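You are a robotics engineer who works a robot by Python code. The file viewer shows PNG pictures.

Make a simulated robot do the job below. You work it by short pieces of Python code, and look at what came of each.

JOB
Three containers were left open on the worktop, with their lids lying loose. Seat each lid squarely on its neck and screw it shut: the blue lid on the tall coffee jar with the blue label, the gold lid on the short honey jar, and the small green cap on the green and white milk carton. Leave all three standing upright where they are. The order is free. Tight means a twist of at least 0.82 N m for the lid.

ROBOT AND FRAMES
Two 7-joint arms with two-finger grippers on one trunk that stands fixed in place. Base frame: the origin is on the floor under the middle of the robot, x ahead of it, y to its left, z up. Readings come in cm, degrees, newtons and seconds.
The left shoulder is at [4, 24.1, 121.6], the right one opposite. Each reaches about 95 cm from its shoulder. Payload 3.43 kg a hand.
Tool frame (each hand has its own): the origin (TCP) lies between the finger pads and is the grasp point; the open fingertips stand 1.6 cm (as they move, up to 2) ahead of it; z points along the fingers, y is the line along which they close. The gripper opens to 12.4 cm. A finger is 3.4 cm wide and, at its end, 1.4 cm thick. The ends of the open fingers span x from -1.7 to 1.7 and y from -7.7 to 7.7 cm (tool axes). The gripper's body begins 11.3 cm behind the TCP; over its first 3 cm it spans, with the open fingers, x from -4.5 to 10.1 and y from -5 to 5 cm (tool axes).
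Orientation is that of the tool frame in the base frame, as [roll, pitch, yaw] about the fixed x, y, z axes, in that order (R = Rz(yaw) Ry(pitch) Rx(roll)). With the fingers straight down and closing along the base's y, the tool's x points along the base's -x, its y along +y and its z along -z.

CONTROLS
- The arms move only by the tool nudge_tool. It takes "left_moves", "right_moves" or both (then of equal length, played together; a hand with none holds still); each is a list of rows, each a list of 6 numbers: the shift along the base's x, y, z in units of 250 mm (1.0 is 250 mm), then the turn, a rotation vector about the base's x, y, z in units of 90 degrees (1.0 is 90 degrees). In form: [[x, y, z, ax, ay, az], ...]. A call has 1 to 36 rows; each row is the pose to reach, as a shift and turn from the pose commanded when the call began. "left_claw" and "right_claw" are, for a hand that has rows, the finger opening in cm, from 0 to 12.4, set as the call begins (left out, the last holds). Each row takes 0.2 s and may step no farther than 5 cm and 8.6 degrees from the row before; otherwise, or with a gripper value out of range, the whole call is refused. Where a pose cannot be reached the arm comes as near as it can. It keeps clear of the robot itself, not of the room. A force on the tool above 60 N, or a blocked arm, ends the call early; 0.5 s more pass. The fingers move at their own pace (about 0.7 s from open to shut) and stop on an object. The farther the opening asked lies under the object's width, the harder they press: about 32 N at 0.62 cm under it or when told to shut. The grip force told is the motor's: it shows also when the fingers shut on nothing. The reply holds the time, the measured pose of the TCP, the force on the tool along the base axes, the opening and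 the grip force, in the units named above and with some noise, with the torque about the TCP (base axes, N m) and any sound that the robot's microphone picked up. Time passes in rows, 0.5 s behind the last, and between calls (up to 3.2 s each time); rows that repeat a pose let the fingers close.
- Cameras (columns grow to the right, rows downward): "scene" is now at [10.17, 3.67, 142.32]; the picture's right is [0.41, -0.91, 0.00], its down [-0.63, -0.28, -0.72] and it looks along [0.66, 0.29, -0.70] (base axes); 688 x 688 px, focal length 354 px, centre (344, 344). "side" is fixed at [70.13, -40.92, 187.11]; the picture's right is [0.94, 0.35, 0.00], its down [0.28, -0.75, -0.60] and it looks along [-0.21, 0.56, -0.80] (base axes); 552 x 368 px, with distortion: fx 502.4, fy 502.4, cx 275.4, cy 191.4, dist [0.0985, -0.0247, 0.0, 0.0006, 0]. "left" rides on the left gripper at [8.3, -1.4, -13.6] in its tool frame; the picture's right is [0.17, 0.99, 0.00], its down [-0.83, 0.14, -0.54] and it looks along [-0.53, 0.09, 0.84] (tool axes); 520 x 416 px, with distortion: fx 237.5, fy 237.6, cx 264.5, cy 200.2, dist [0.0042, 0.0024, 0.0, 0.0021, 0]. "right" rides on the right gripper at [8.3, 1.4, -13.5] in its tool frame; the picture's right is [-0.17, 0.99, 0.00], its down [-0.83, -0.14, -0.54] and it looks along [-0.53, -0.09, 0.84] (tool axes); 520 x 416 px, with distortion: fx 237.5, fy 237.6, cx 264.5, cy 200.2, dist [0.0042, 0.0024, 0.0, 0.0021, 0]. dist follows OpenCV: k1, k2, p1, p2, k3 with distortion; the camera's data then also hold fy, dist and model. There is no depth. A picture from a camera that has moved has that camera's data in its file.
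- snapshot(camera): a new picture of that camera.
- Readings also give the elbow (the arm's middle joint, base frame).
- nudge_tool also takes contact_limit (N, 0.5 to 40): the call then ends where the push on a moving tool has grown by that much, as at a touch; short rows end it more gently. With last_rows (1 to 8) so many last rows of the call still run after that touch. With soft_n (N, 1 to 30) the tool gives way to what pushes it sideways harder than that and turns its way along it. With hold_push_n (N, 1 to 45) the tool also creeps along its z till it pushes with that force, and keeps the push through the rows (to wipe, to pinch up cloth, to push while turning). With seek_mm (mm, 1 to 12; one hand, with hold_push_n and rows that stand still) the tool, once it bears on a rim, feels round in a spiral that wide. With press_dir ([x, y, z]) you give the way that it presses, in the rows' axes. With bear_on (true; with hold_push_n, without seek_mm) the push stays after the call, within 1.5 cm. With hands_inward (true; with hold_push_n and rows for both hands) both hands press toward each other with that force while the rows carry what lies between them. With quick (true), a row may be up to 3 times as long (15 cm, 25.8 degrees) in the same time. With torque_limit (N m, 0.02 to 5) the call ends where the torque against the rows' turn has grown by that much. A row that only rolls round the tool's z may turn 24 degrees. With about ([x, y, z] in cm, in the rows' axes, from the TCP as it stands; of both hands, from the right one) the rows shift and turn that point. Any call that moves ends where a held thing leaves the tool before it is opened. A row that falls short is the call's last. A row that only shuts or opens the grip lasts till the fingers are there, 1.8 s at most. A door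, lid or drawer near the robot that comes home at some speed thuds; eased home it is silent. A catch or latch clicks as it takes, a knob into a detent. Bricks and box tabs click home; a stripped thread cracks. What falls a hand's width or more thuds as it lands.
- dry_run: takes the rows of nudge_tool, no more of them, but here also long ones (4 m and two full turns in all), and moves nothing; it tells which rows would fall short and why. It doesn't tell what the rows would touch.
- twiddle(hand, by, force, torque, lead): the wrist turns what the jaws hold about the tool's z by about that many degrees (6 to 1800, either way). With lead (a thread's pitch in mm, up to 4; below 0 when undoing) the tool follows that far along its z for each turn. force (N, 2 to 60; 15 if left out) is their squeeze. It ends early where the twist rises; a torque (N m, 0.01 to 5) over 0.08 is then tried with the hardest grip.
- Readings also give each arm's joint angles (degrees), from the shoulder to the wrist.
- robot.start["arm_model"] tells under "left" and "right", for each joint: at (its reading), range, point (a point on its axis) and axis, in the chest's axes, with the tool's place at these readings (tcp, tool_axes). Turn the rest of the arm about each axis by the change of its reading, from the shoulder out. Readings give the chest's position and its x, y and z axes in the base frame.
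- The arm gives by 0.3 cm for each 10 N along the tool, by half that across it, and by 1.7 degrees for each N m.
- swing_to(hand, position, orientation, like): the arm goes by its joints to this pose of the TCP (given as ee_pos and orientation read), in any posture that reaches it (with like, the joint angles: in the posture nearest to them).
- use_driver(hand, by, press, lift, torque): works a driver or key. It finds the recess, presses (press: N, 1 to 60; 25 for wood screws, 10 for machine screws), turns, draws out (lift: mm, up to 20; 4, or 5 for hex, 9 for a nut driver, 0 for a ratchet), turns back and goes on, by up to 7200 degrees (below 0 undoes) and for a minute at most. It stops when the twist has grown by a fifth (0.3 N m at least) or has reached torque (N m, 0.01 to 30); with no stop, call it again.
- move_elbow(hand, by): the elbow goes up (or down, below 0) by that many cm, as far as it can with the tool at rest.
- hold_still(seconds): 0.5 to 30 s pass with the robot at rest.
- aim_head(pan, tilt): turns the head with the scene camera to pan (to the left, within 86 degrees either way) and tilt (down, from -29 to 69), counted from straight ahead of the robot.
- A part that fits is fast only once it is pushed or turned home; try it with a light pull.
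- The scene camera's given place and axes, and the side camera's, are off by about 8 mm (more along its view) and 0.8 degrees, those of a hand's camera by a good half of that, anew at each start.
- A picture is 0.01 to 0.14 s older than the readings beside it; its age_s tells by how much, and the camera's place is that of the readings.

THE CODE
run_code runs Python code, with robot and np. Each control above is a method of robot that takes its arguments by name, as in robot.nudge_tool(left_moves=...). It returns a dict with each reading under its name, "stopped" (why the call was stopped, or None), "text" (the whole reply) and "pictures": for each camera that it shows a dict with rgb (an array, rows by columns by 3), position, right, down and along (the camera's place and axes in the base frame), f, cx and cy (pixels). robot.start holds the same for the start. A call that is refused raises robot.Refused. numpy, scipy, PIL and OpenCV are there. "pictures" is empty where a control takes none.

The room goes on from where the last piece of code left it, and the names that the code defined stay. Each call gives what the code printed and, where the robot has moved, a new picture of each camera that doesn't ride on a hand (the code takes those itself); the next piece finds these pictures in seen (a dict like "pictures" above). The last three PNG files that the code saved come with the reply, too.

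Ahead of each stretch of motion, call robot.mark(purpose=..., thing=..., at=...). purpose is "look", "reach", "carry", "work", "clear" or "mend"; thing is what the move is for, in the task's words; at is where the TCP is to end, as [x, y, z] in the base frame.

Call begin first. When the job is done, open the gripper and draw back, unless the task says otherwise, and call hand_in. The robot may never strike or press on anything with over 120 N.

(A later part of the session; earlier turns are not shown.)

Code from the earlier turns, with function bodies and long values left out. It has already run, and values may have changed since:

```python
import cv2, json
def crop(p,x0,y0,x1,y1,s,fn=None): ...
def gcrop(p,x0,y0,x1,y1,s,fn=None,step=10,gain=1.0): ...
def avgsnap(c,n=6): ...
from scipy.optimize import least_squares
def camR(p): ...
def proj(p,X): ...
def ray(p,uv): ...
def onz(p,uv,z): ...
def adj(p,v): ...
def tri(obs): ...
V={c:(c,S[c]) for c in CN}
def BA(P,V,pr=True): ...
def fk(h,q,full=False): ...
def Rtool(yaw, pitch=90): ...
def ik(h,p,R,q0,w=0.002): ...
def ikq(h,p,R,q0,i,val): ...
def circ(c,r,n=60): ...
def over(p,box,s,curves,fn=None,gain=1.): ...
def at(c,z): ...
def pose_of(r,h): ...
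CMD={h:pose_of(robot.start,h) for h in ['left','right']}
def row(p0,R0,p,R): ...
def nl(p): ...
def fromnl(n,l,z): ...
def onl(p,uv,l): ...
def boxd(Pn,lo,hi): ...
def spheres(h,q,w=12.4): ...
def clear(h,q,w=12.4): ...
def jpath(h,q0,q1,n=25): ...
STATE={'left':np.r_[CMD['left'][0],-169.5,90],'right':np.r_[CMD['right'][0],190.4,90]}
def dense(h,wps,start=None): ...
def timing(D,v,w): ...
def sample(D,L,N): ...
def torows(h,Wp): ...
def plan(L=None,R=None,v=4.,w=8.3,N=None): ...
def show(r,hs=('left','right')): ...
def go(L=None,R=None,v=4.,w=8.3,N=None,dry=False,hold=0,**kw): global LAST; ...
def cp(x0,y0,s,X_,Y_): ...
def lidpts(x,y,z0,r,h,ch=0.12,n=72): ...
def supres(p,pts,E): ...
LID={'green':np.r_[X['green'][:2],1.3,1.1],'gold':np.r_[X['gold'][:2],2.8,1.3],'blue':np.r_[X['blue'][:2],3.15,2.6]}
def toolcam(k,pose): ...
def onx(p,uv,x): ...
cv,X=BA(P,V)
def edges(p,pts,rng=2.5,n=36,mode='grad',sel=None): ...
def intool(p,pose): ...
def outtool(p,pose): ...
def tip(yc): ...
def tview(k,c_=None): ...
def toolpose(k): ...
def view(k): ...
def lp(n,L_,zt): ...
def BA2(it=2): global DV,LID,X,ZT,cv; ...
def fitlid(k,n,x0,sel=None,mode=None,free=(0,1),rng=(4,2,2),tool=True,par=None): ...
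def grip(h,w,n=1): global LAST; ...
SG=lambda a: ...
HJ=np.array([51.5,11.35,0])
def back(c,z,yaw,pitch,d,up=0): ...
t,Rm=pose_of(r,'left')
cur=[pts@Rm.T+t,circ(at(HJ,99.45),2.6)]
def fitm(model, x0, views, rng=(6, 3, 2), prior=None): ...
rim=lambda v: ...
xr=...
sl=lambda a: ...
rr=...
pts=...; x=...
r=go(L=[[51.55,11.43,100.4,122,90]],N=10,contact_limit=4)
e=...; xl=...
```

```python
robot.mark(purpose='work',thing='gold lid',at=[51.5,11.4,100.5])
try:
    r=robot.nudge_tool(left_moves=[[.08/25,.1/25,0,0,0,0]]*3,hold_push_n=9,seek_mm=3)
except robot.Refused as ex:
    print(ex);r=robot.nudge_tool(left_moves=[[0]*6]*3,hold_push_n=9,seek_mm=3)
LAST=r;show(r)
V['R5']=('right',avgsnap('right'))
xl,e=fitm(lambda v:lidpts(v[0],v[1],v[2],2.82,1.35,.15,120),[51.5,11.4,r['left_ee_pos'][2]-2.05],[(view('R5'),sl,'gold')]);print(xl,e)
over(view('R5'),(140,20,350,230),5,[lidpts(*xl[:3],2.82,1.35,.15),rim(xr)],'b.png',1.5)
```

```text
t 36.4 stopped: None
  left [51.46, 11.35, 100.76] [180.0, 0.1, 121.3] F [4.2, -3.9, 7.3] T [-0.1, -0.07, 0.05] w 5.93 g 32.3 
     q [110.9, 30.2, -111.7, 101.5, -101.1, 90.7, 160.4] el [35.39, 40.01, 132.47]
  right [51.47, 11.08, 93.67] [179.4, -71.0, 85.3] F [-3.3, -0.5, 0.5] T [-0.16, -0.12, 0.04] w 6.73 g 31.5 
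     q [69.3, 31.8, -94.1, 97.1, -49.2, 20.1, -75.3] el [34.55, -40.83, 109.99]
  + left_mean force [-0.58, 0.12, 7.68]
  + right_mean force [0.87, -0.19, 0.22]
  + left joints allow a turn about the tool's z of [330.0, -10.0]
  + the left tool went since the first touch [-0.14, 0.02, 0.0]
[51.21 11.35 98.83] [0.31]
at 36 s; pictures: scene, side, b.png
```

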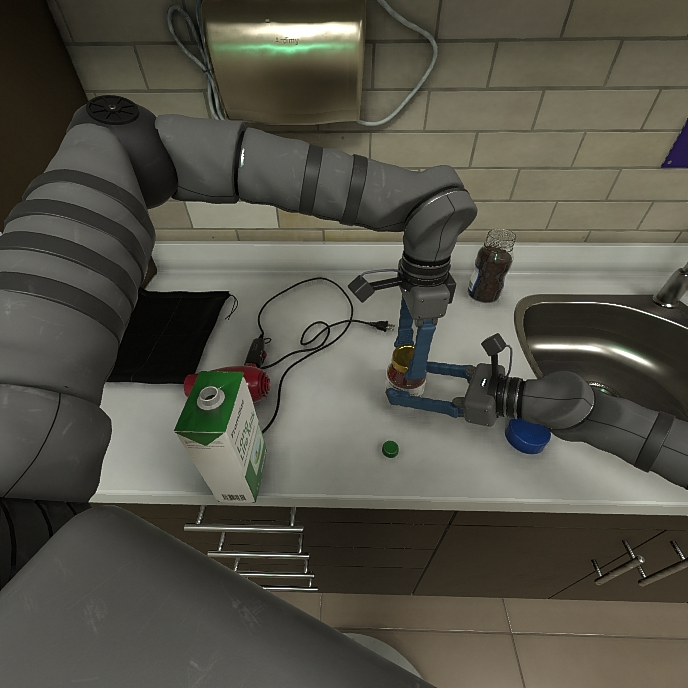

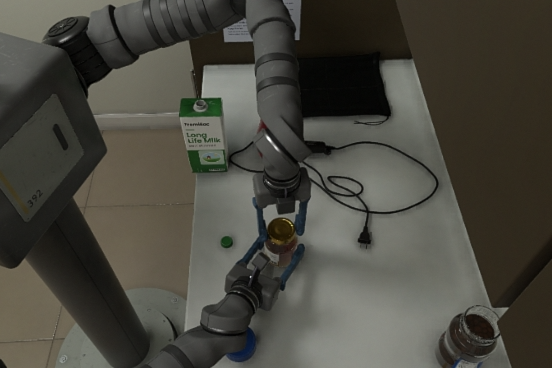

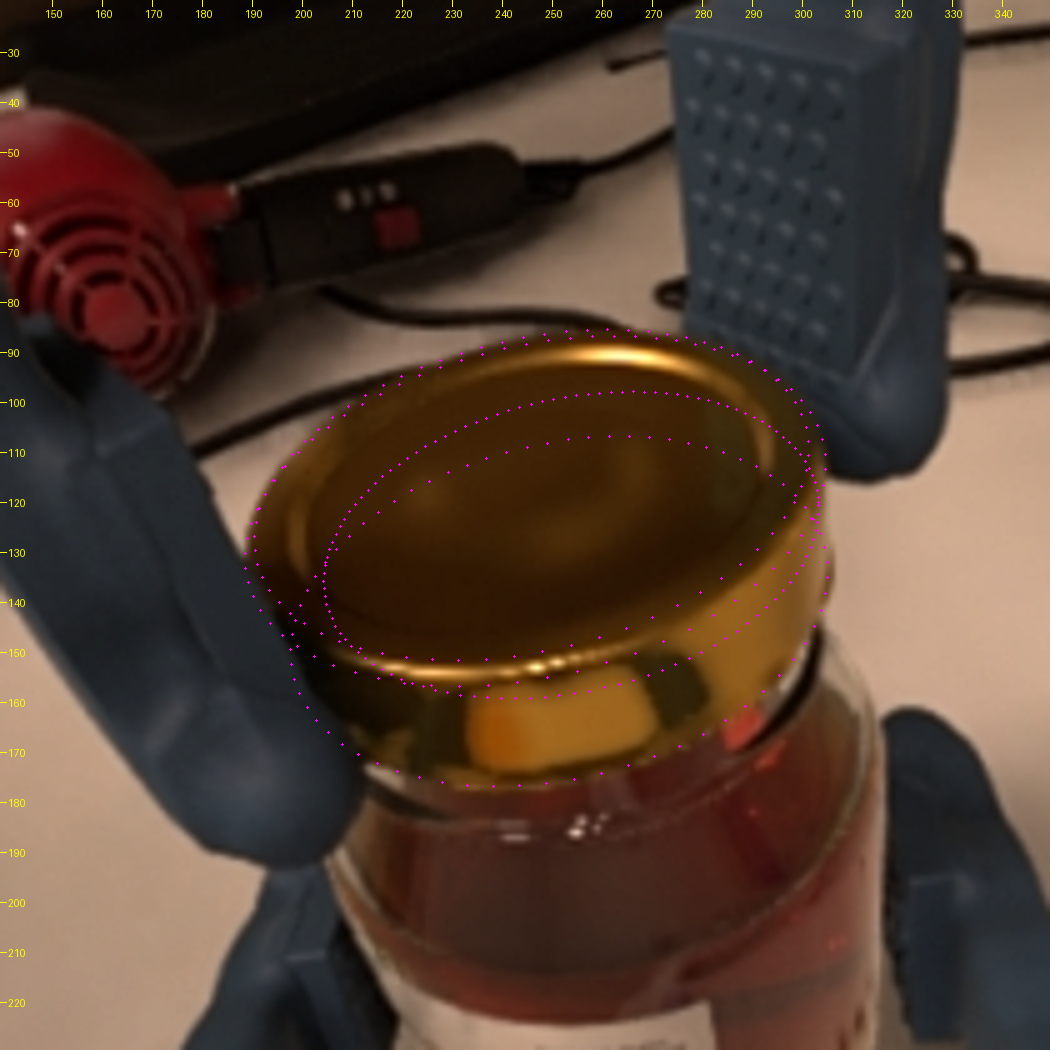

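```python
def sync(h,r=None):
    r=r or LAST;p,Rm=pose_of(r,h);CMD[h]=(p,Rm)
    y=np.degrees(np.arctan2(Rm[0,1],-Rm[1,1]));y+=360*np.round((STATE[h][3]-y)/360)
    pitch=np.degrees(np.arctan2(-Rm[2,2],Rm[2,0]))
    STATE[h]=np.r_[p,y,pitch]
def turn(deg,step,tl,push=8,sh=(0,0)):
    global LAST
    n=int(np.ceil(deg/step));j0=LAST['left_joint angles'][6]
    rows=[[sh[0]/25,sh[1]/25,0,0,0,-deg*(i+1)/n/90] for i in range(n)]
    kw={} if push is None else {'hold_push_n':push}
    r=robot.nudge_tool(left_moves=rows,torque_limit=tl,**kw);LAST=r
    STATE['left'][3]+=r['left_joint angles'][6]-j0;sync('left');show(r);print(STATE['left']);return r
sync('left');print(STATE['left'])
r=turn(240,8,0.3,sh=(.1,-.04))
V['R5']=('right',avgsnap('right'))
gcrop(V['R5'][1],140,40,380,280,4,'b.png',gain=1.5)
```

```text
[ 51.46  11.35 100.76 121.3   90.1 ]
t 43.0 stopped: None
  left [51.59, 11.49, 100.64] [-179.8, -0.3, -117.9] F [3.1, -3.5, 6.6] T [-0.01, 0.08, 0.04] w 5.93 g 31.8 
     q [114.9, 28.6, -117.7, 101.4, -95.1, 84.9, -78.2] el [34.9, 39.49, 134.48]
  right [51.49, 11.11, 93.67] [179.4, -71.1, 85.3] F [-2.0, 1.5, -0.1] T [0.01, -0.02, -0.08] w 6.73 g 31.7 
     q [69.3, 31.8, -94.1, 97.1, -49.2, 20.0, -75.3] el [34.55, -40.83, 109.99]
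  + left joints allow a turn about the tool's z of [90.0, -250.0]
[  51.59   11.49  100.64 -117.9    89.7 ]
at 43 s; pictures: scene, side, b.png
```

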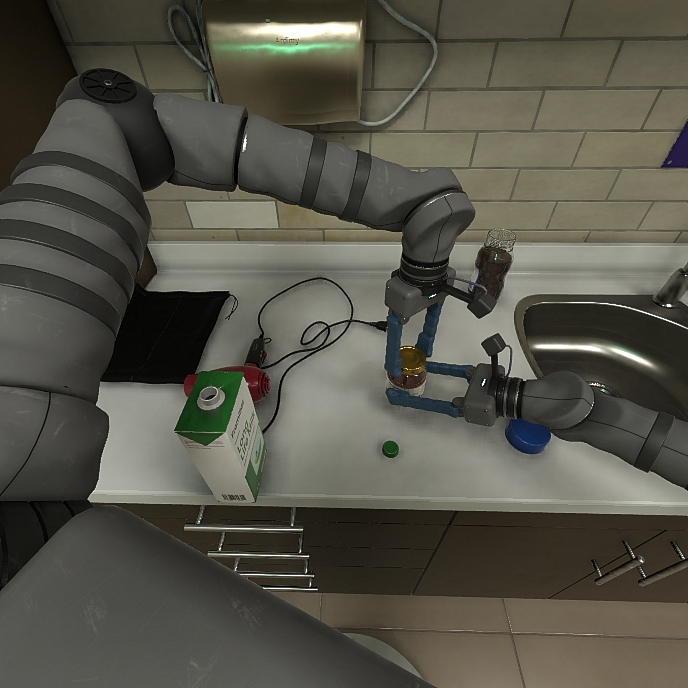

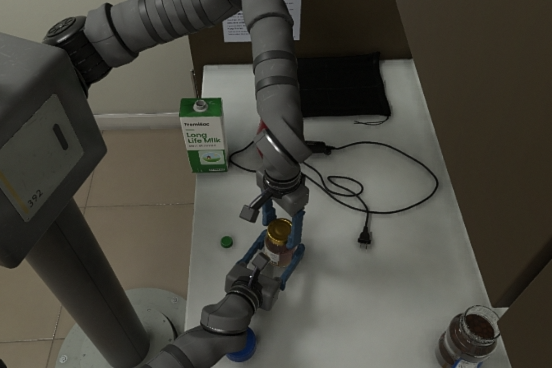

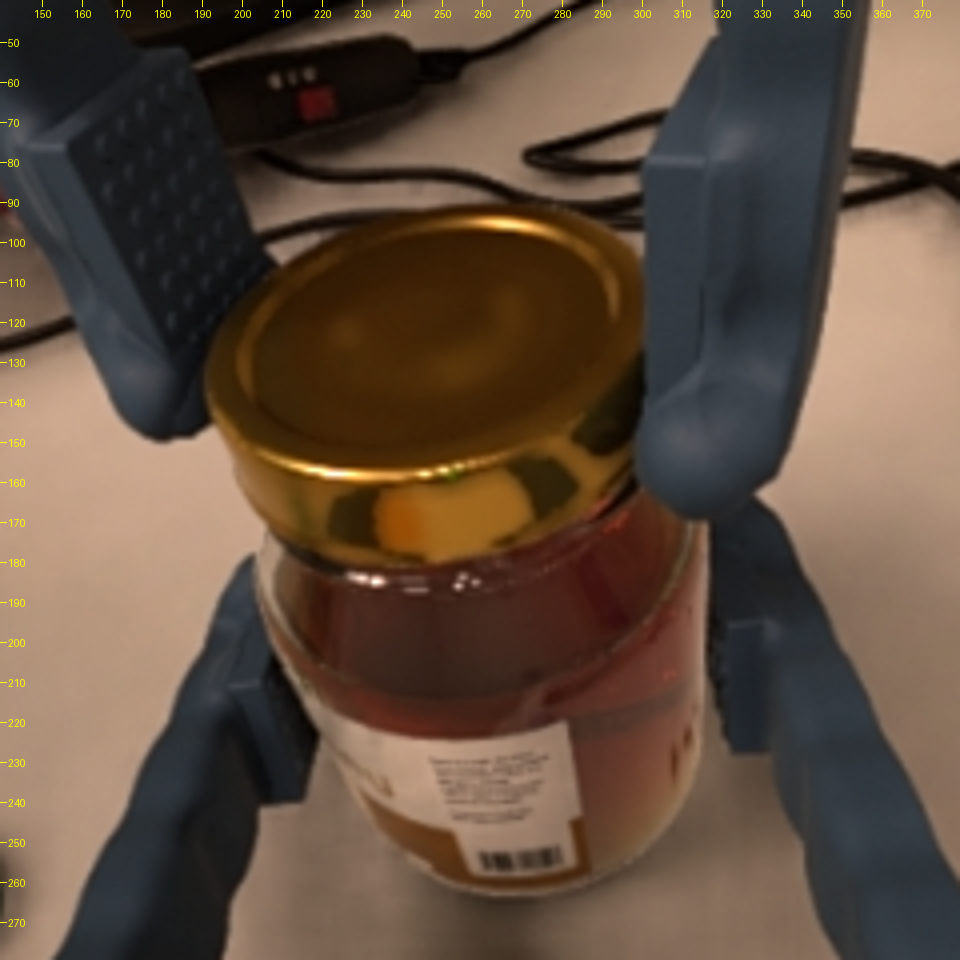

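```python
r=turn(87,6,0.5,sh=(.05,-.06))
V['R5']=('right',avgsnap('right'))
gcrop(V['R5'][1],140,40,380,280,4,'b.png',gain=1.5)
```

```text
t 44.4 stopped: stopped in row 4 (left hand): the torque grew by the amount asked; the commanded pose is now the measured one
  left [51.64, 11.46, 100.61] [-179.7, -0.1, -133.4] F [-1.2, -0.3, 0.7] T [-0.02, -0.05, -0.36] w 5.93 g 31.9 
     q [115.0, 28.4, -117.9, 101.2, -94.9, 84.9, -93.8] el [35.05, 38.77, 134.53]
  right [51.51, 11.09, 93.66] [179.9, -71.2, 85.0] F [0.2, -0.8, -0.1] T [-0.02, 0.15, 0.39] w 6.73 g 31.6 
     q [69.1, 31.8, -93.9, 97.0, -49.2, 20.2, -75.4] el [34.73, -40.9, 109.7]
  + left joints allow a turn about the tool's z of [80.0, -270.0]
  + stopped in row 4 (left hand) the torque grew by the amount asked; the commanded pose is now the measured one
[  51.64   11.46  100.61 -133.4    89.9 ]
at 44 s; pictures: scene, side, b.png
```

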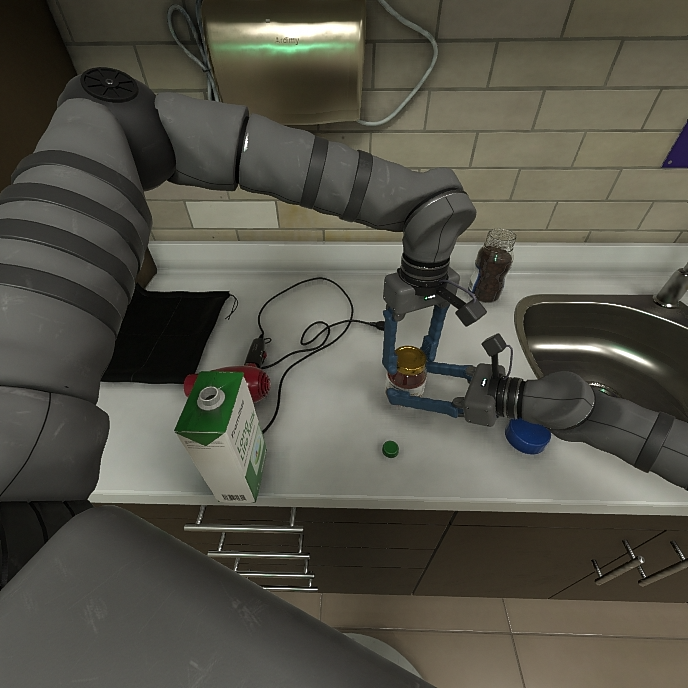

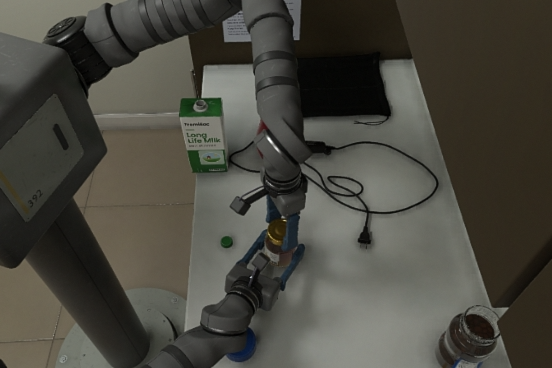

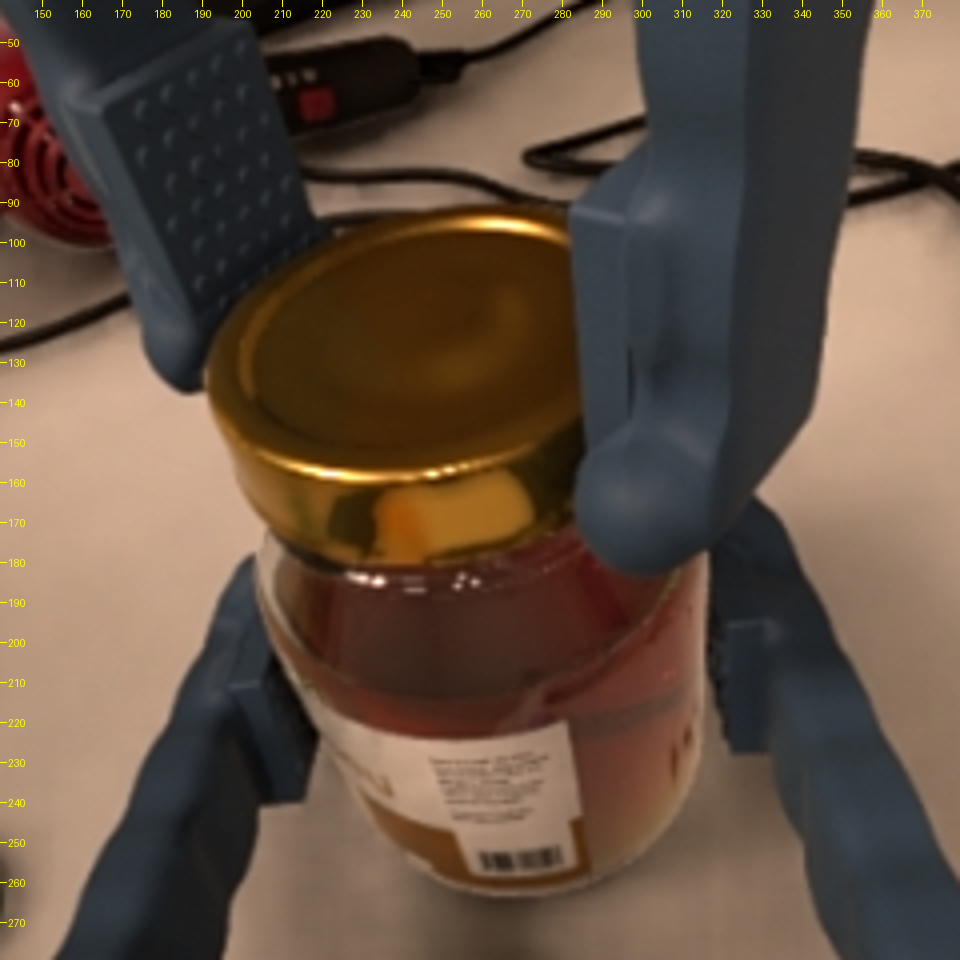

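```python
r=turn(7,1.4,1.6,push=6)
```

```text
t 45.9 stopped: None
  left [51.65, 11.57, 100.57] [-179.8, -0.3, -138.0] F [0.0, 0.8, 6.5] T [0.02, 0.01, 0.7] w 5.93 g 31.7 
     q [114.9, 28.4, -117.9, 101.1, -94.8, 84.8, -98.5] el [35.05, 38.77, 134.53]
  right [51.51, 11.09, 93.66] [179.9, -71.2, 83.2] F [-1.8, 1.3, 0.0] T [-0.02, 0.02, -0.72] w 6.73 g 32.0 
     q [70.0, 32.1, -95.6, 98.4, -49.1, 16.4, -72.5] el [34.77, -41.06, 110.04]
  + left joints allow a turn about the tool's z of [70.0, -300.0]
[  51.65   11.57  100.57 -138.     89.7 ]
at 46 s; pictures: scene, side
```

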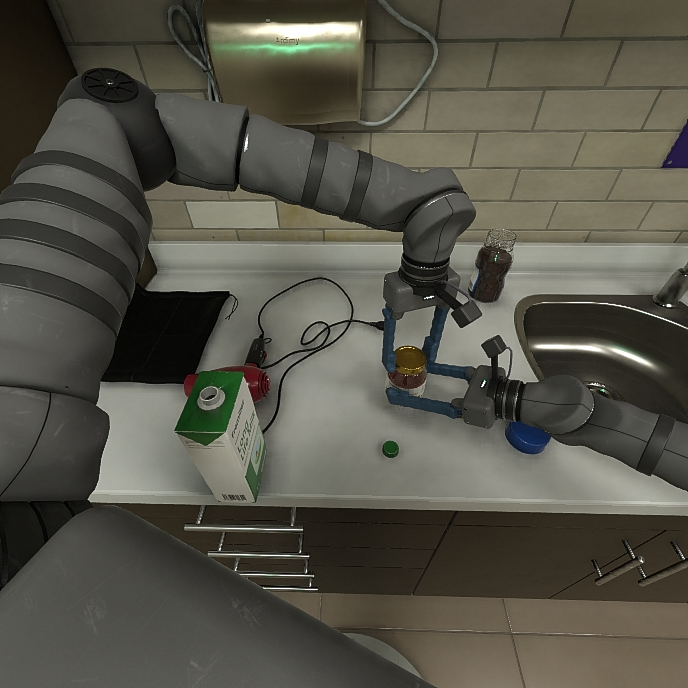

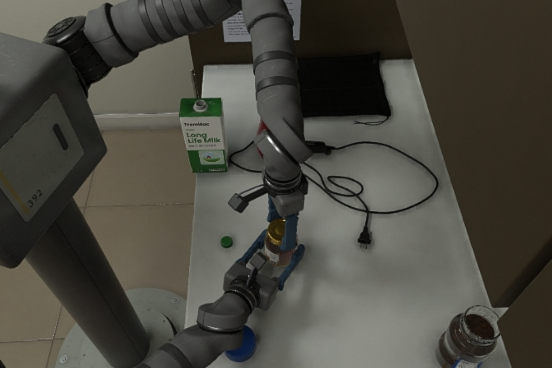

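```python
r=turn(4,1.4,0.7,push=6)
```

```text
t 46.9 stopped: None
  left [51.67, 11.58, 100.52] [-179.7, -0.4, -142.1] F [-1.3, -0.5, 6.1] T [0.03, 0.0, 0.56] w 5.92 g 31.9 
     q [114.9, 28.4, -118.0, 101.0, -94.8, 84.6, -102.5] el [35.05, 38.77, 134.53]
  right [51.51, 11.09, 93.66] [179.8, -71.2, 83.2] F [-0.7, 1.5, 1.4] T [-0.01, 0.04, -0.67] w 6.73 g 31.9 
     q [70.0, 32.1, -95.5, 98.4, -49.1, 16.5, -72.5] el [34.77, -41.06, 110.04]
  + left joints allow a turn about the tool's z of [60.0, -280.0]
[  51.67   11.58  100.52 -142.1    89.6 ]
at 47 s; pictures: scene, side
```

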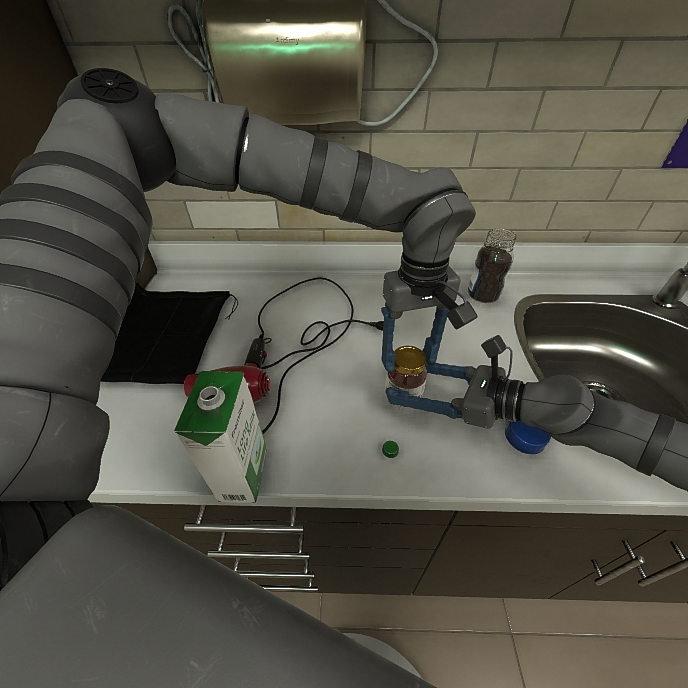

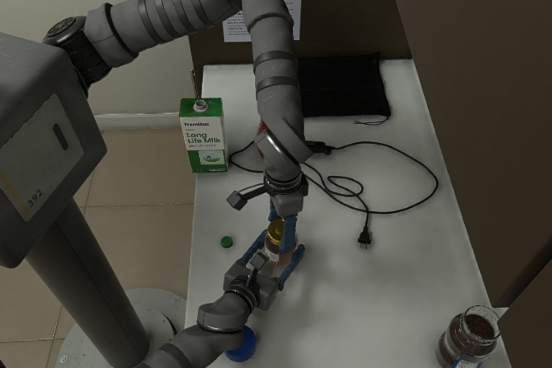

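```python
V['R6']=('right',avgsnap('right'));V['L7']=('left',avgsnap('left'))
gcrop(V['R6'][1],140,40,380,280,4,'b.png',gain=1.5);gcrop(V['L7'][1],170,80,360,250,5,'a.png',gain=1.5)
def shift(a,b,box):
    x0,y0,x1,y1=box;A=cv2.cvtColor(a['rgb'],cv2.COLOR_RGB2GRAY).astype(np.float32);B=cv2.cvtColor(b['rgb'],cv2.COLOR_RGB2GRAY).astype(np.float32)
    T=cv2.resize(A[y0:y1,x0:x1],None,fx=8,fy=8,interpolation=cv2.INTER_CUBIC);I=cv2.resize(B[y0-8:y1+8,x0-20:x1+20],None,fx=8,fy=8,interpolation=cv2.INTER_CUBIC)
    m=cv2.matchTemplate(I,T,cv2.TM_CCOEFF_NORMED);_,v,_,l=cv2.minMaxLoc(m);return l[0]/8-20,l[1]/8-8,round(v,3)
print(shift(V['R5'][1],V['R6'][1],(245,222,290,260)),shift(V['R4'][1],V['R6'][1],(245,222,290,260)))
```

```text
(0.0, 0.125, 0.988) (0.125, 0.0, 0.998)
at 47 s; pictures: b.png, a.png
```

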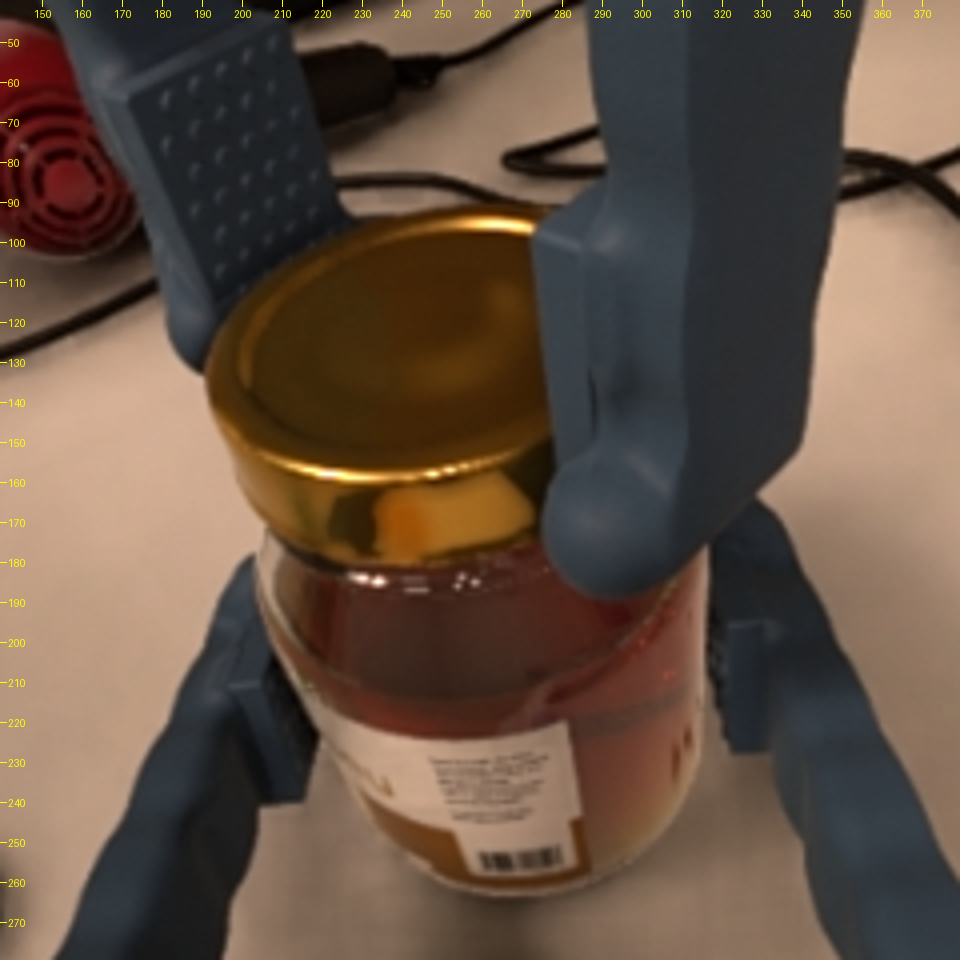

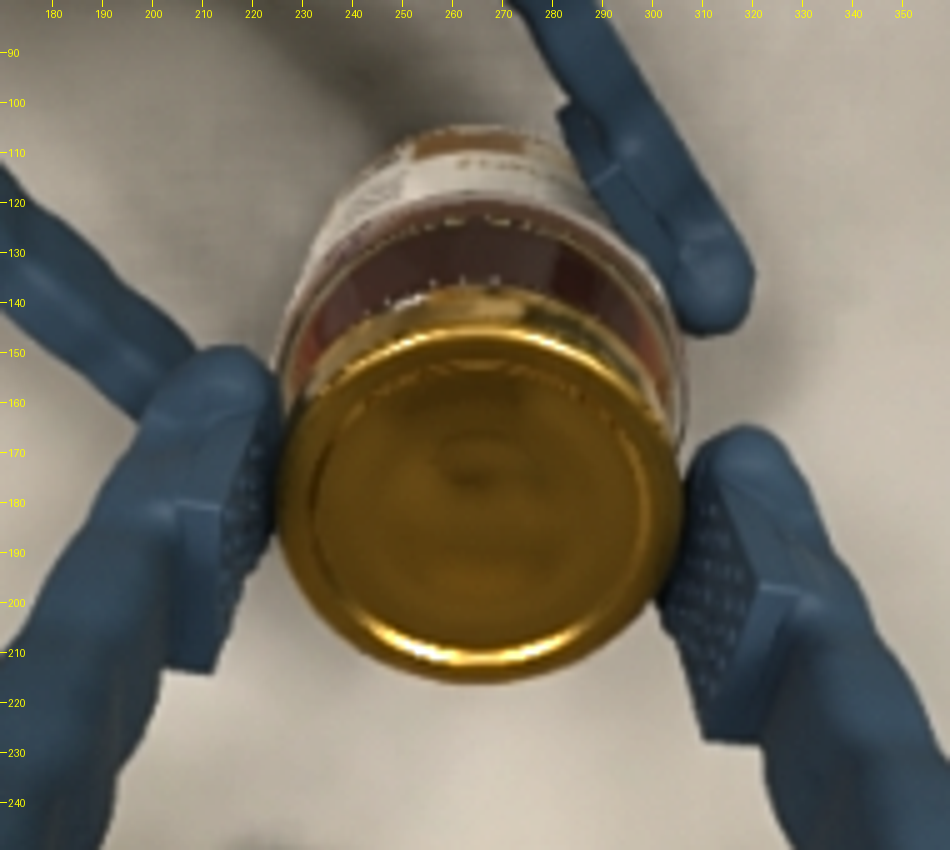

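```python
r=turn(14,2,0.55,push=6)
```

```text
t 48.7 stopped: None
  left [51.59, 11.57, 100.4] [-179.6, -0.3, -155.6] F [1.2, -2.8, 6.4] T [0.0, 0.03, 0.89] w 5.83 g 31.7 
     q [114.9, 28.3, -118.1, 100.9, -94.6, 84.4, -116.1] el [35.29, 39.48, 134.35]
  right [51.52, 11.08, 93.66] [179.8, -71.2, 83.0] F [-1.1, 1.2, 1.1] T [-0.11, 0.03, -0.78] w 6.73 g 31.8 
     q [70.2, 32.1, -95.8, 98.6, -49.1, 16.0, -72.1] el [34.79, -40.82, 110.05]
  + left joints allow a turn about the tool's z of [50.0, -290.0]
[  51.59   11.57  100.4  -155.6    89.7 ]
at 49 s; pictures: scene, side
```

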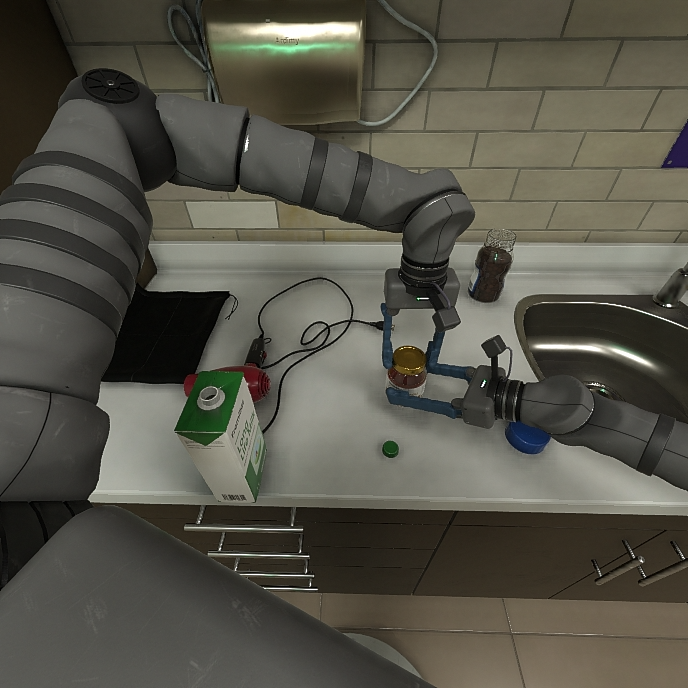

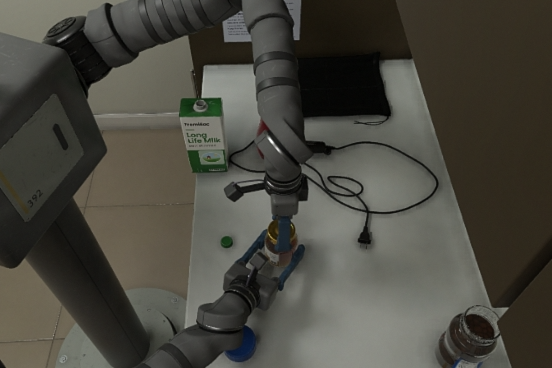

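```python
V['R7']=('right',avgsnap('right'));V['L8']=('left',avgsnap('left'))
gcrop(V['R7'][1],140,40,380,280,4,'b.png',gain=1.5);gcrop(V['L8'][1],170,80,360,250,5,'a.png',gain=1.5)
print(shift(V['R6'][1],V['R7'][1],(245,222,290,260)),shift(V['R6'][1],V['R7'][1],(195,145,235,182)))
for k in['L6','L7','L8']: print(fitlid(k,'gold',[0,0,2.02],sel=SG,par=(2.82,1.35),free=(1,2))[:2])
```

```text
(0.0, -0.125, 0.989) (-0.125, 0.0, 0.998)
(array([ 0.  , -0.04,  1.84]), 0.11)
(array([0.  , 0.01, 1.85]), 0.1)
(array([0.  , 0.01, 1.72]), 0.01)
at 49 s; pictures: b.png, a.png
```

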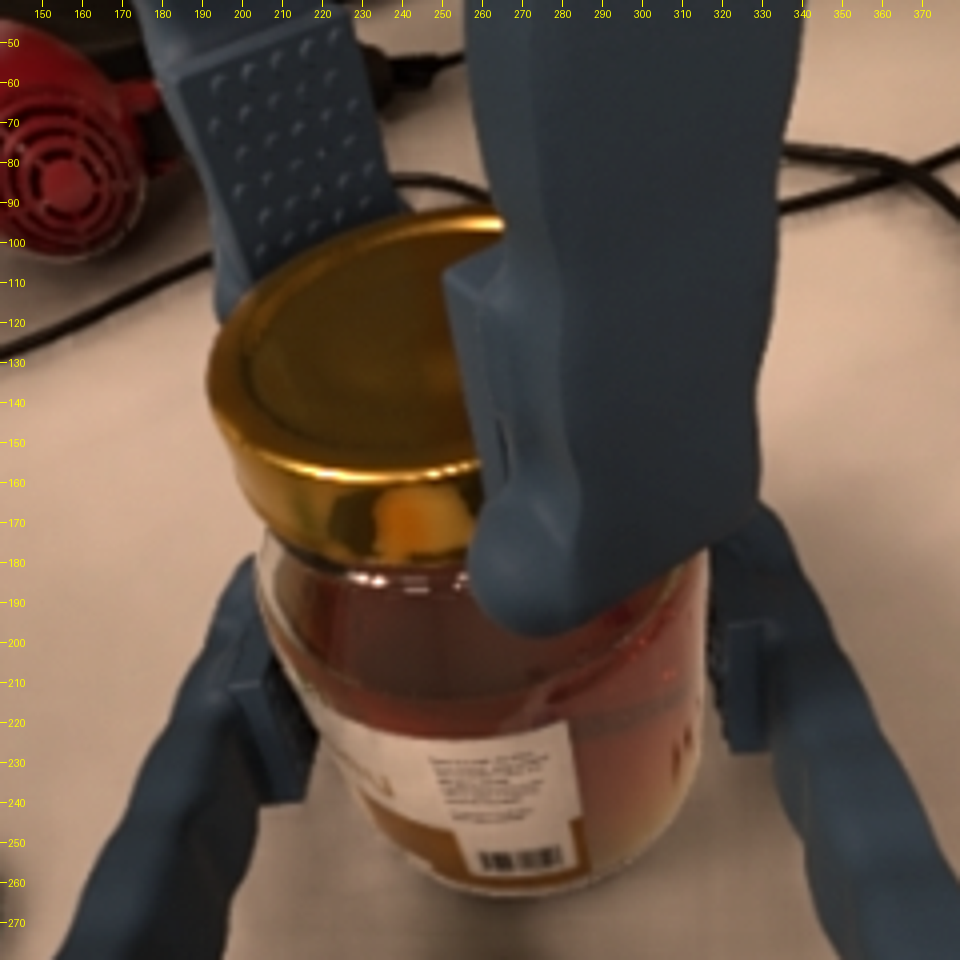

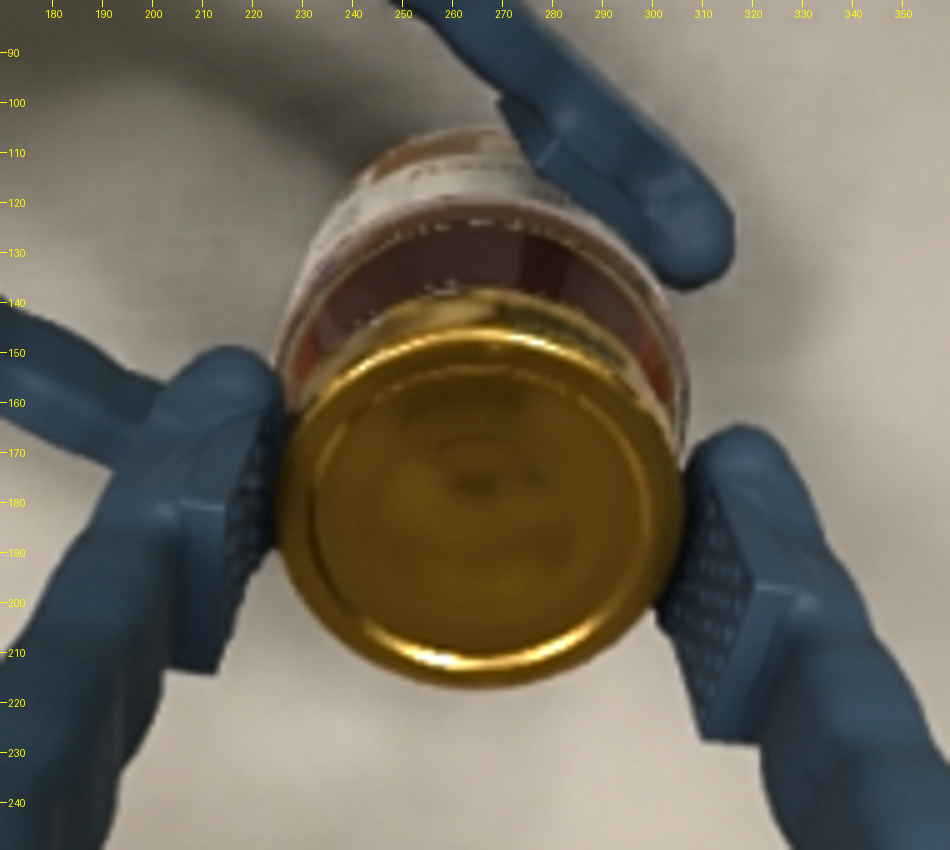

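```python
r=turn(12,2,0.5,push=6)
```

```text
t 50.4 stopped: None
  left [51.47, 11.43, 100.15] [-179.6, -0.1, -167.6] F [0.9, -1.9, 5.9] T [-0.03, -0.01, 0.8] w 5.92 g 32.2 
     q [114.9, 28.1, -118.4, 100.9, -94.5, 84.2, -128.1] el [35.05, 39.22, 134.44]
  right [51.52, 11.07, 93.66] [179.8, -71.1, 82.8] F [-1.7, 1.6, 1.7] T [-0.07, -0.02, -0.9] w 6.73 g 31.5 
     q [70.3, 32.2, -96.0, 98.7, -49.1, 15.6, -71.8] el [34.49, -41.06, 110.21]
  + left joints allow a turn about the tool's z of [40.0, -330.0]
[  51.47   11.43  100.15 -167.6    89.9 ]
at 50 s; pictures: scene, side
```

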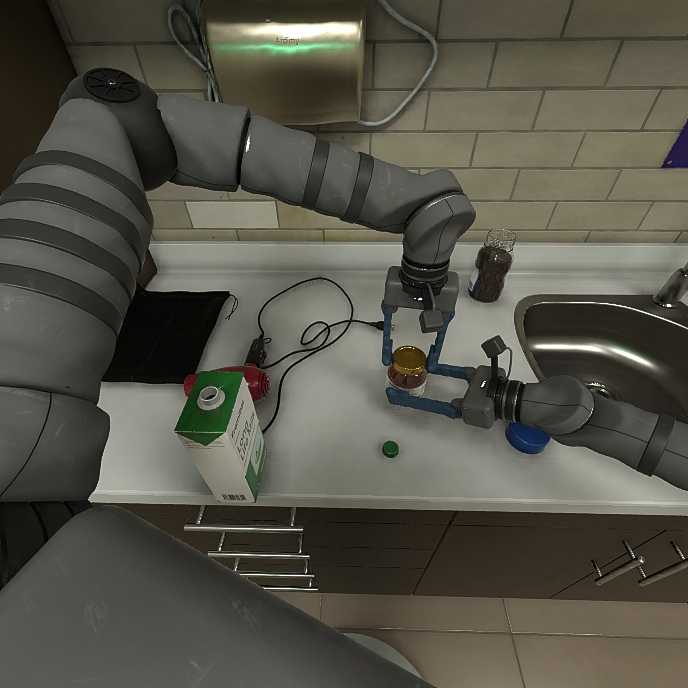

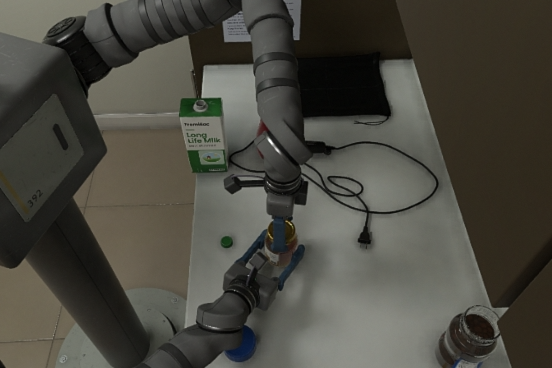

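```python
r=robot.twiddle(hand='left',by=24,force=60,torque=1.1,lead=3);LAST=r;show(r);print(r['text']);sync('left');print(STATE)
V['R8']=('right',avgsnap('right'));gcrop(V['R8'][1],140,40,380,280,4,'b.png',gain=1.5)
print(shift(V['R7'][1],V['R8'][1],(245,222,290,260)),shift(V['R7'][1],V['R8'][1],(195,145,225,182)))
```

```text
t 56.4 stopped: None
  left [51.51, 11.45, 100.14] [-179.9, -0.2, -146.5] F [-1.4, 0.4, -0.9] T [0.02, -0.04, 0.01] w 7.33 g 0.0 
     q [112.7, 29.1, -115.2, 100.9, -97.7, 87.3, -107.3] el [35.46, 39.26, 133.3]
  right [51.51, 11.08, 93.66] [179.7, -71.1, 84.4] F [1.5, -0.6, 1.0] T [0.0, 0.05, -0.01] w 6.73 g 31.9 
     q [69.5, 31.9, -94.5, 97.5, -49.2, 18.9, -74.4] el [34.69, -41.18, 109.9]
  + left_mean force [0.29, 0.53, 0.36]
  + right_mean force [0.51, 0.64, 1.99]
  + fingers rolled 24.0
  + strokes 1
time: 56.4
left_ee_pos: [51.51, 11.45, 100.14]
left_orientation: [-179.9, -0.2, -146.5]
left_contact_force: [-1.4, 0.4, -0.9]
left_mean force: [0.29, 0.53, 0.36]
left_wrist_torque: [0.02, -0.04, 0.01]
left_width: 7.33
left_grip_force: 0.0
left_joint angles: [112.7, 29.1, -115.2, 100.9, -97.7, 87.3, -107.3]
left_elbow: [35.46, 39.26, 133.3]
right_ee_pos: [51.51, 11.08, 93.66]
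right_orientation: [179.7, -71.1, 84.4]
right_contact_force: [1.5, -0.6, 1.0]
right_mean force: [0.51, 0.64, 1.99]
right_wrist_torque: [0.0, 0.05, -0.01]
right_width: 6.73
right_grip_force: 31.9
right_joint angles: [69.5, 31.9, -94.5, 97.5, -49.2, 18.9, -74.4]
right_elbow: [34.69, -41.18, 109.9]
chest position: [-0.1, -0.03, 121.61]
chest axes: [[1.0, -0.0001, 0.0], [0.0001, 1.0, 0.0], [0.0, 0.0, 1.0]]
head pan, tilt: [24.2, 44.1]
fingers rolled: 24.0
strokes: 1
{'left': array([  51.51,   11.45,  100.14, -146.5 ,   89.8 ]), 'right': array([51.5 , 11.35, 93.8 , 85.  , 19.  ])}
(0.0, 0.0, 0.998) (0.0, 0.125, 0.997)
at 56 s; pictures: scene, side, b.png
```

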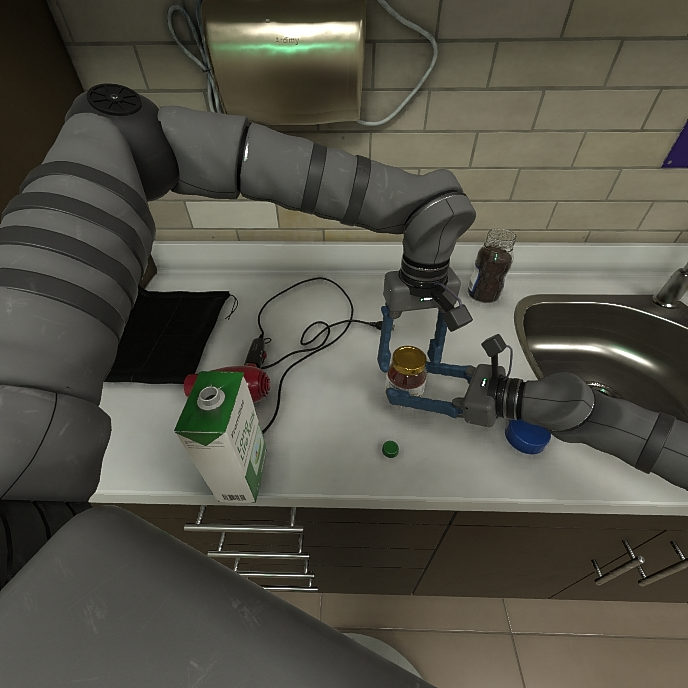

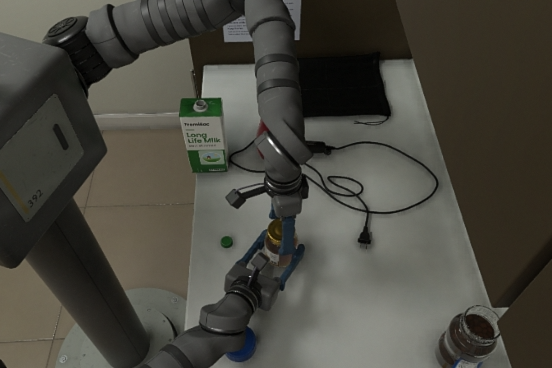

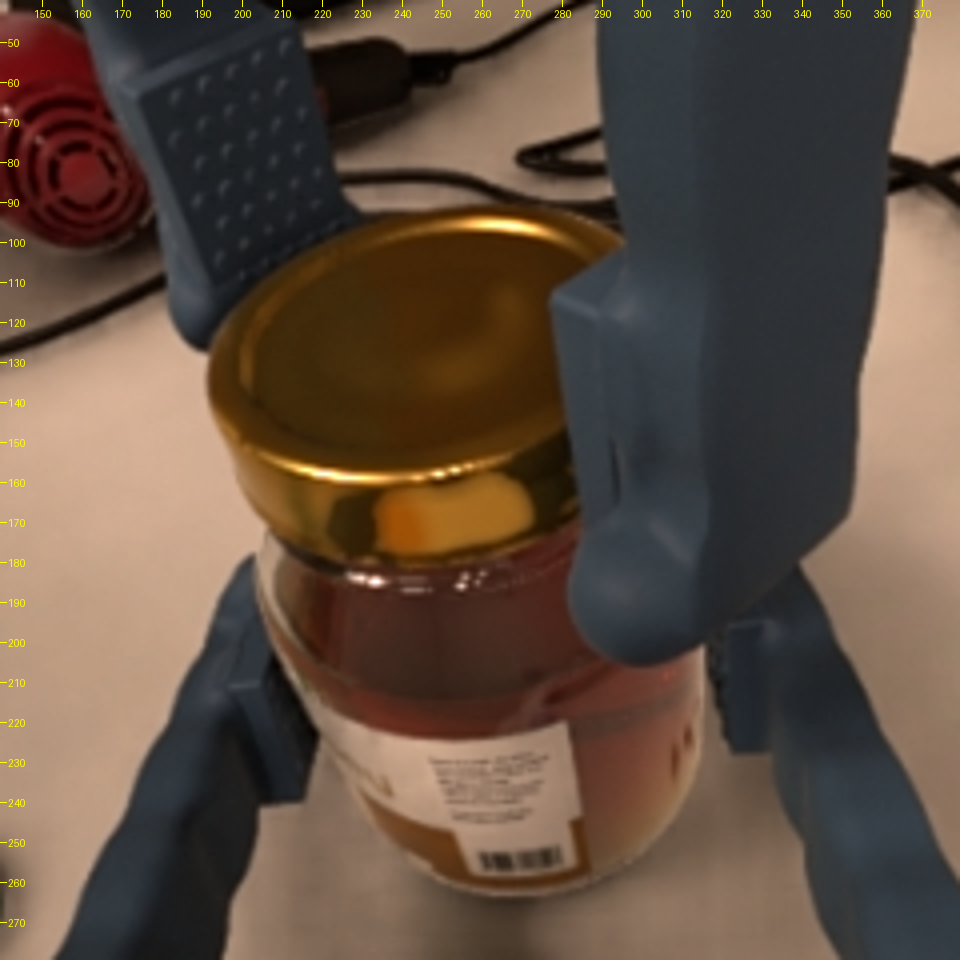

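```python
ZT=89.88
CC=(X['cNR']+X['cFR']+X['cFL']+X['cNL'])/4;print(CC,nl(CC),nl(X['spout']))
GC=LID['green'][:2]
Lw=[[51.5,11.45,104.5,-140,90],[46,10.7,106,-85,90],[40.5,10,102,-35,90],[GC[0],GC[1],97.5,-10,90]]
Rw=[[51,4.5,95.5,86,19],[47.5,-5,101,98,17],list(fromnl(35.6,-25,103))+[112.7,15]]
go(L=Lw,R=Rw,dry=True)
go(R=Rw+[list(fromnl(35.6,17.3,102))+[112.7,15]],dry=True)
q=np.array(LAST['left_joint angles'])
for n_,l_ in [(35.6,17.3),(38,10),(38,5),(40,2),(41,-2)]:
    p=fromnl(n_,l_,111.3);qq,e=ik('left',p,Rtool(-140),q);print(n_,l_,p,qq.round(),round(e,2),fk('left',qq,True)[2][3],clear('left',qq,3))
```

```text
[ 26.17  29.62 108.75] [ 35.57  17.22 108.75] [ 35.58  17.23 109.98]
19 rows every row is in reach
  left [ 107.   34. -108.  125. -109.   89.   52.] 0.0 [ 35.    41.89 130.25] {'cab': 23.0, 'handle': 27.4, 'carton': 9.7, 'top': 6.2, 'dryer': 14.4, 'honey': 2.1, 'upper': 8.4}
  right [  71.   55.  -84.  100.  -47.   78. -114.] 0.0 [ 26.33 -52.41 114.36] {'cab': 59.7, 'handle': 63.8, 'carton': 20.0, 'top': 2.6, 'dryer': 20.5, 'honey': 0.6, 'upper': 34.4}
20 rows every row is in reach
  right [  79.    6. -102.  107.  -52.   13.  -60.] 0.0 [ 40.   -24.69 114.22] {'cab': 35.7, 'handle': 38.0, 'carton': -0.3, 'top': 2.7, 'dryer': 5.0, 'honey': 0.6, 'upper': 34.4}
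35.6 17.3 [ 26.17  29.7  111.3 ] [ 138.   77. -107.  144. -101.  123. -115.] 0.66 [ 12.2   59.11 129.32] {'cab': -1.1, 'handle': 2.2, 'carton': -0.3, 'top': 20.3, 'dryer': 16.1, 'honey': 25.2, 'upper': 17.4}
38 10 [ 31.2   23.89 111.3 ] [ 136.   61. -110.  139.  -95.  107. -101.] 0.0 [ 18.78  54.91 135.2 ] {'cab': 5.3, 'handle': 10.0, 'carton': 0.8, 'top': 20.0, 'dryer': 15.9, 'honey': 18.9, 'upper': 15.4}
38 5 [ 33.13  19.28 111.3 ] [ 133.   52. -109.  135.  -92.  101.  -94.] 0.0 [ 23.07  51.08 137.75] {'cab': 10.5, 'handle': 15.8, 'carton': 5.6, 'top': 20.0, 'dryer': 17.5, 'honey': 16.0, 'upper': 12.0}
40 2 [ 36.13  17.28 111.3 ] [ 131.   47. -109.  129.  -92.   99.  -95.] 0.0 [ 25.35  48.79 138.54] {'cab': 13.5, 'handle': 19.0, 'carton': 8.6, 'top': 20.0, 'dryer': 18.1, 'honey': 13.6, 'upper': 10.6}
41 -2 [ 38.6   13.98 111.3 ] [ 128.   40. -108.  123.  -92.   98.  -93.] 0.0 [ 28.08  45.5  139.33] {'cab': 17.6, 'handle': 22.8, 'carton': 12.5, 'top': 20.0, 'dryer': 20.3, 'honey': 12.1, 'upper': 9.1}
at 56 s; pictures: scene, side
```

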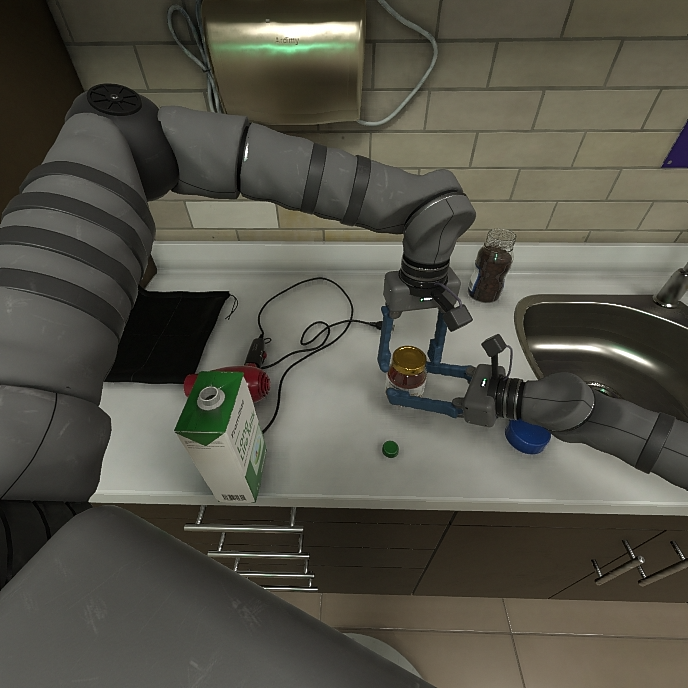

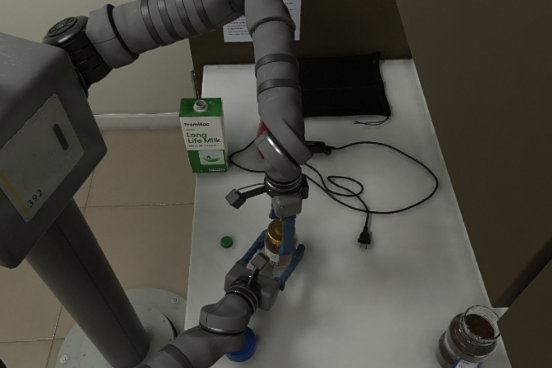

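```python
robot.mark(purpose='clear',thing='honey jar',at=[42.5,-9.3,103])
r=grip('right',12.4)
robot.mark(purpose='reach',thing='green cap',at=[39.2,9.8,91.9])
r=go(L=Lw,R=Rw)
print(clear('left',np.array(r['left_joint angles']),7.4))
V['L9']=('left',avgsnap('left'));V['R9']=('right',avgsnap('right'))
print(toolpose('L9')[0],fk('left',r['left_joint angles'])[0])
t,Rm=pose_of(r,'left');x0=Rm.T@(at(GC,ZT)-t)
x,e,pts=fitlid('L9','green',x0,par=(1.29,1.08));print(x0,x,e,Rm@x+t)
over(tview('L9'),(170,100,360,250),5,[pts],'a.png',1.5)
over(view('R9'),(0,0,520,416),2,[np.array([X[k] for k in['cNR','cFR','cFL','cNL','cbNR','spout']])],'b.png',1.5)
```

```text
t 57.4 stopped: None
  right [51.48, 11.08, 93.62] [180.0, -71.1, 84.2] F [-0.3, 0.2, 1.0] T [0.02, -0.03, 0.01] w 12.37 g 0.1 
     q [69.4, 31.9, -94.5, 97.6, -49.2, 18.9, -74.4] el [34.45, -40.84, 109.78]
  + left_mean force [-0.03, 0.04, 0.3]
  + right_mean force [0.52, -0.06, 0.23]
  + right joints allow a turn about the tool's z of [350.0, -110.0]
t 61.6 stopped: None
  left [39.24, 9.76, 97.56] [-179.9, -0.2, -10.4] F [0.0, 0.4, 0.9] T [-0.01, -0.04, -0.02] w 7.33 g 0.0 
     q [107.5, 33.5, -108.3, 124.9, -109.2, 89.4, 51.4] el [35.23, 41.94, 130.2]
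  right [42.44, -9.69, 102.95] [179.6, -74.9, 112.1] F [-0.5, -0.8, 0.2] T [0.05, 0.0, 0.02] w 12.37 g 0.0 
     q [70.0, 56.0, -82.9, 101.0, -47.9, 77.6, -113.2] el [26.03, -52.66, 113.87]
  + left joints allow a turn about the tool's z of [220.0, -160.0]
  + right joints allow a turn about the tool's z of [320.0, -60.0]
{'cab': 23.6, 'handle': 28.0, 'carton': 9.7, 'top': 6.3, 'dryer': 16.8, 'honey': 5.4, 'upper': 11.9}
[39.31  9.8  97.44] [39.27  9.81 97.59]
[-0.09 -0.    7.68] [-0.09 -0.04  7.68] 0.2 [39.19  9.82 89.88]
at 62 s; pictures: scene, side, a.png, b.png
```

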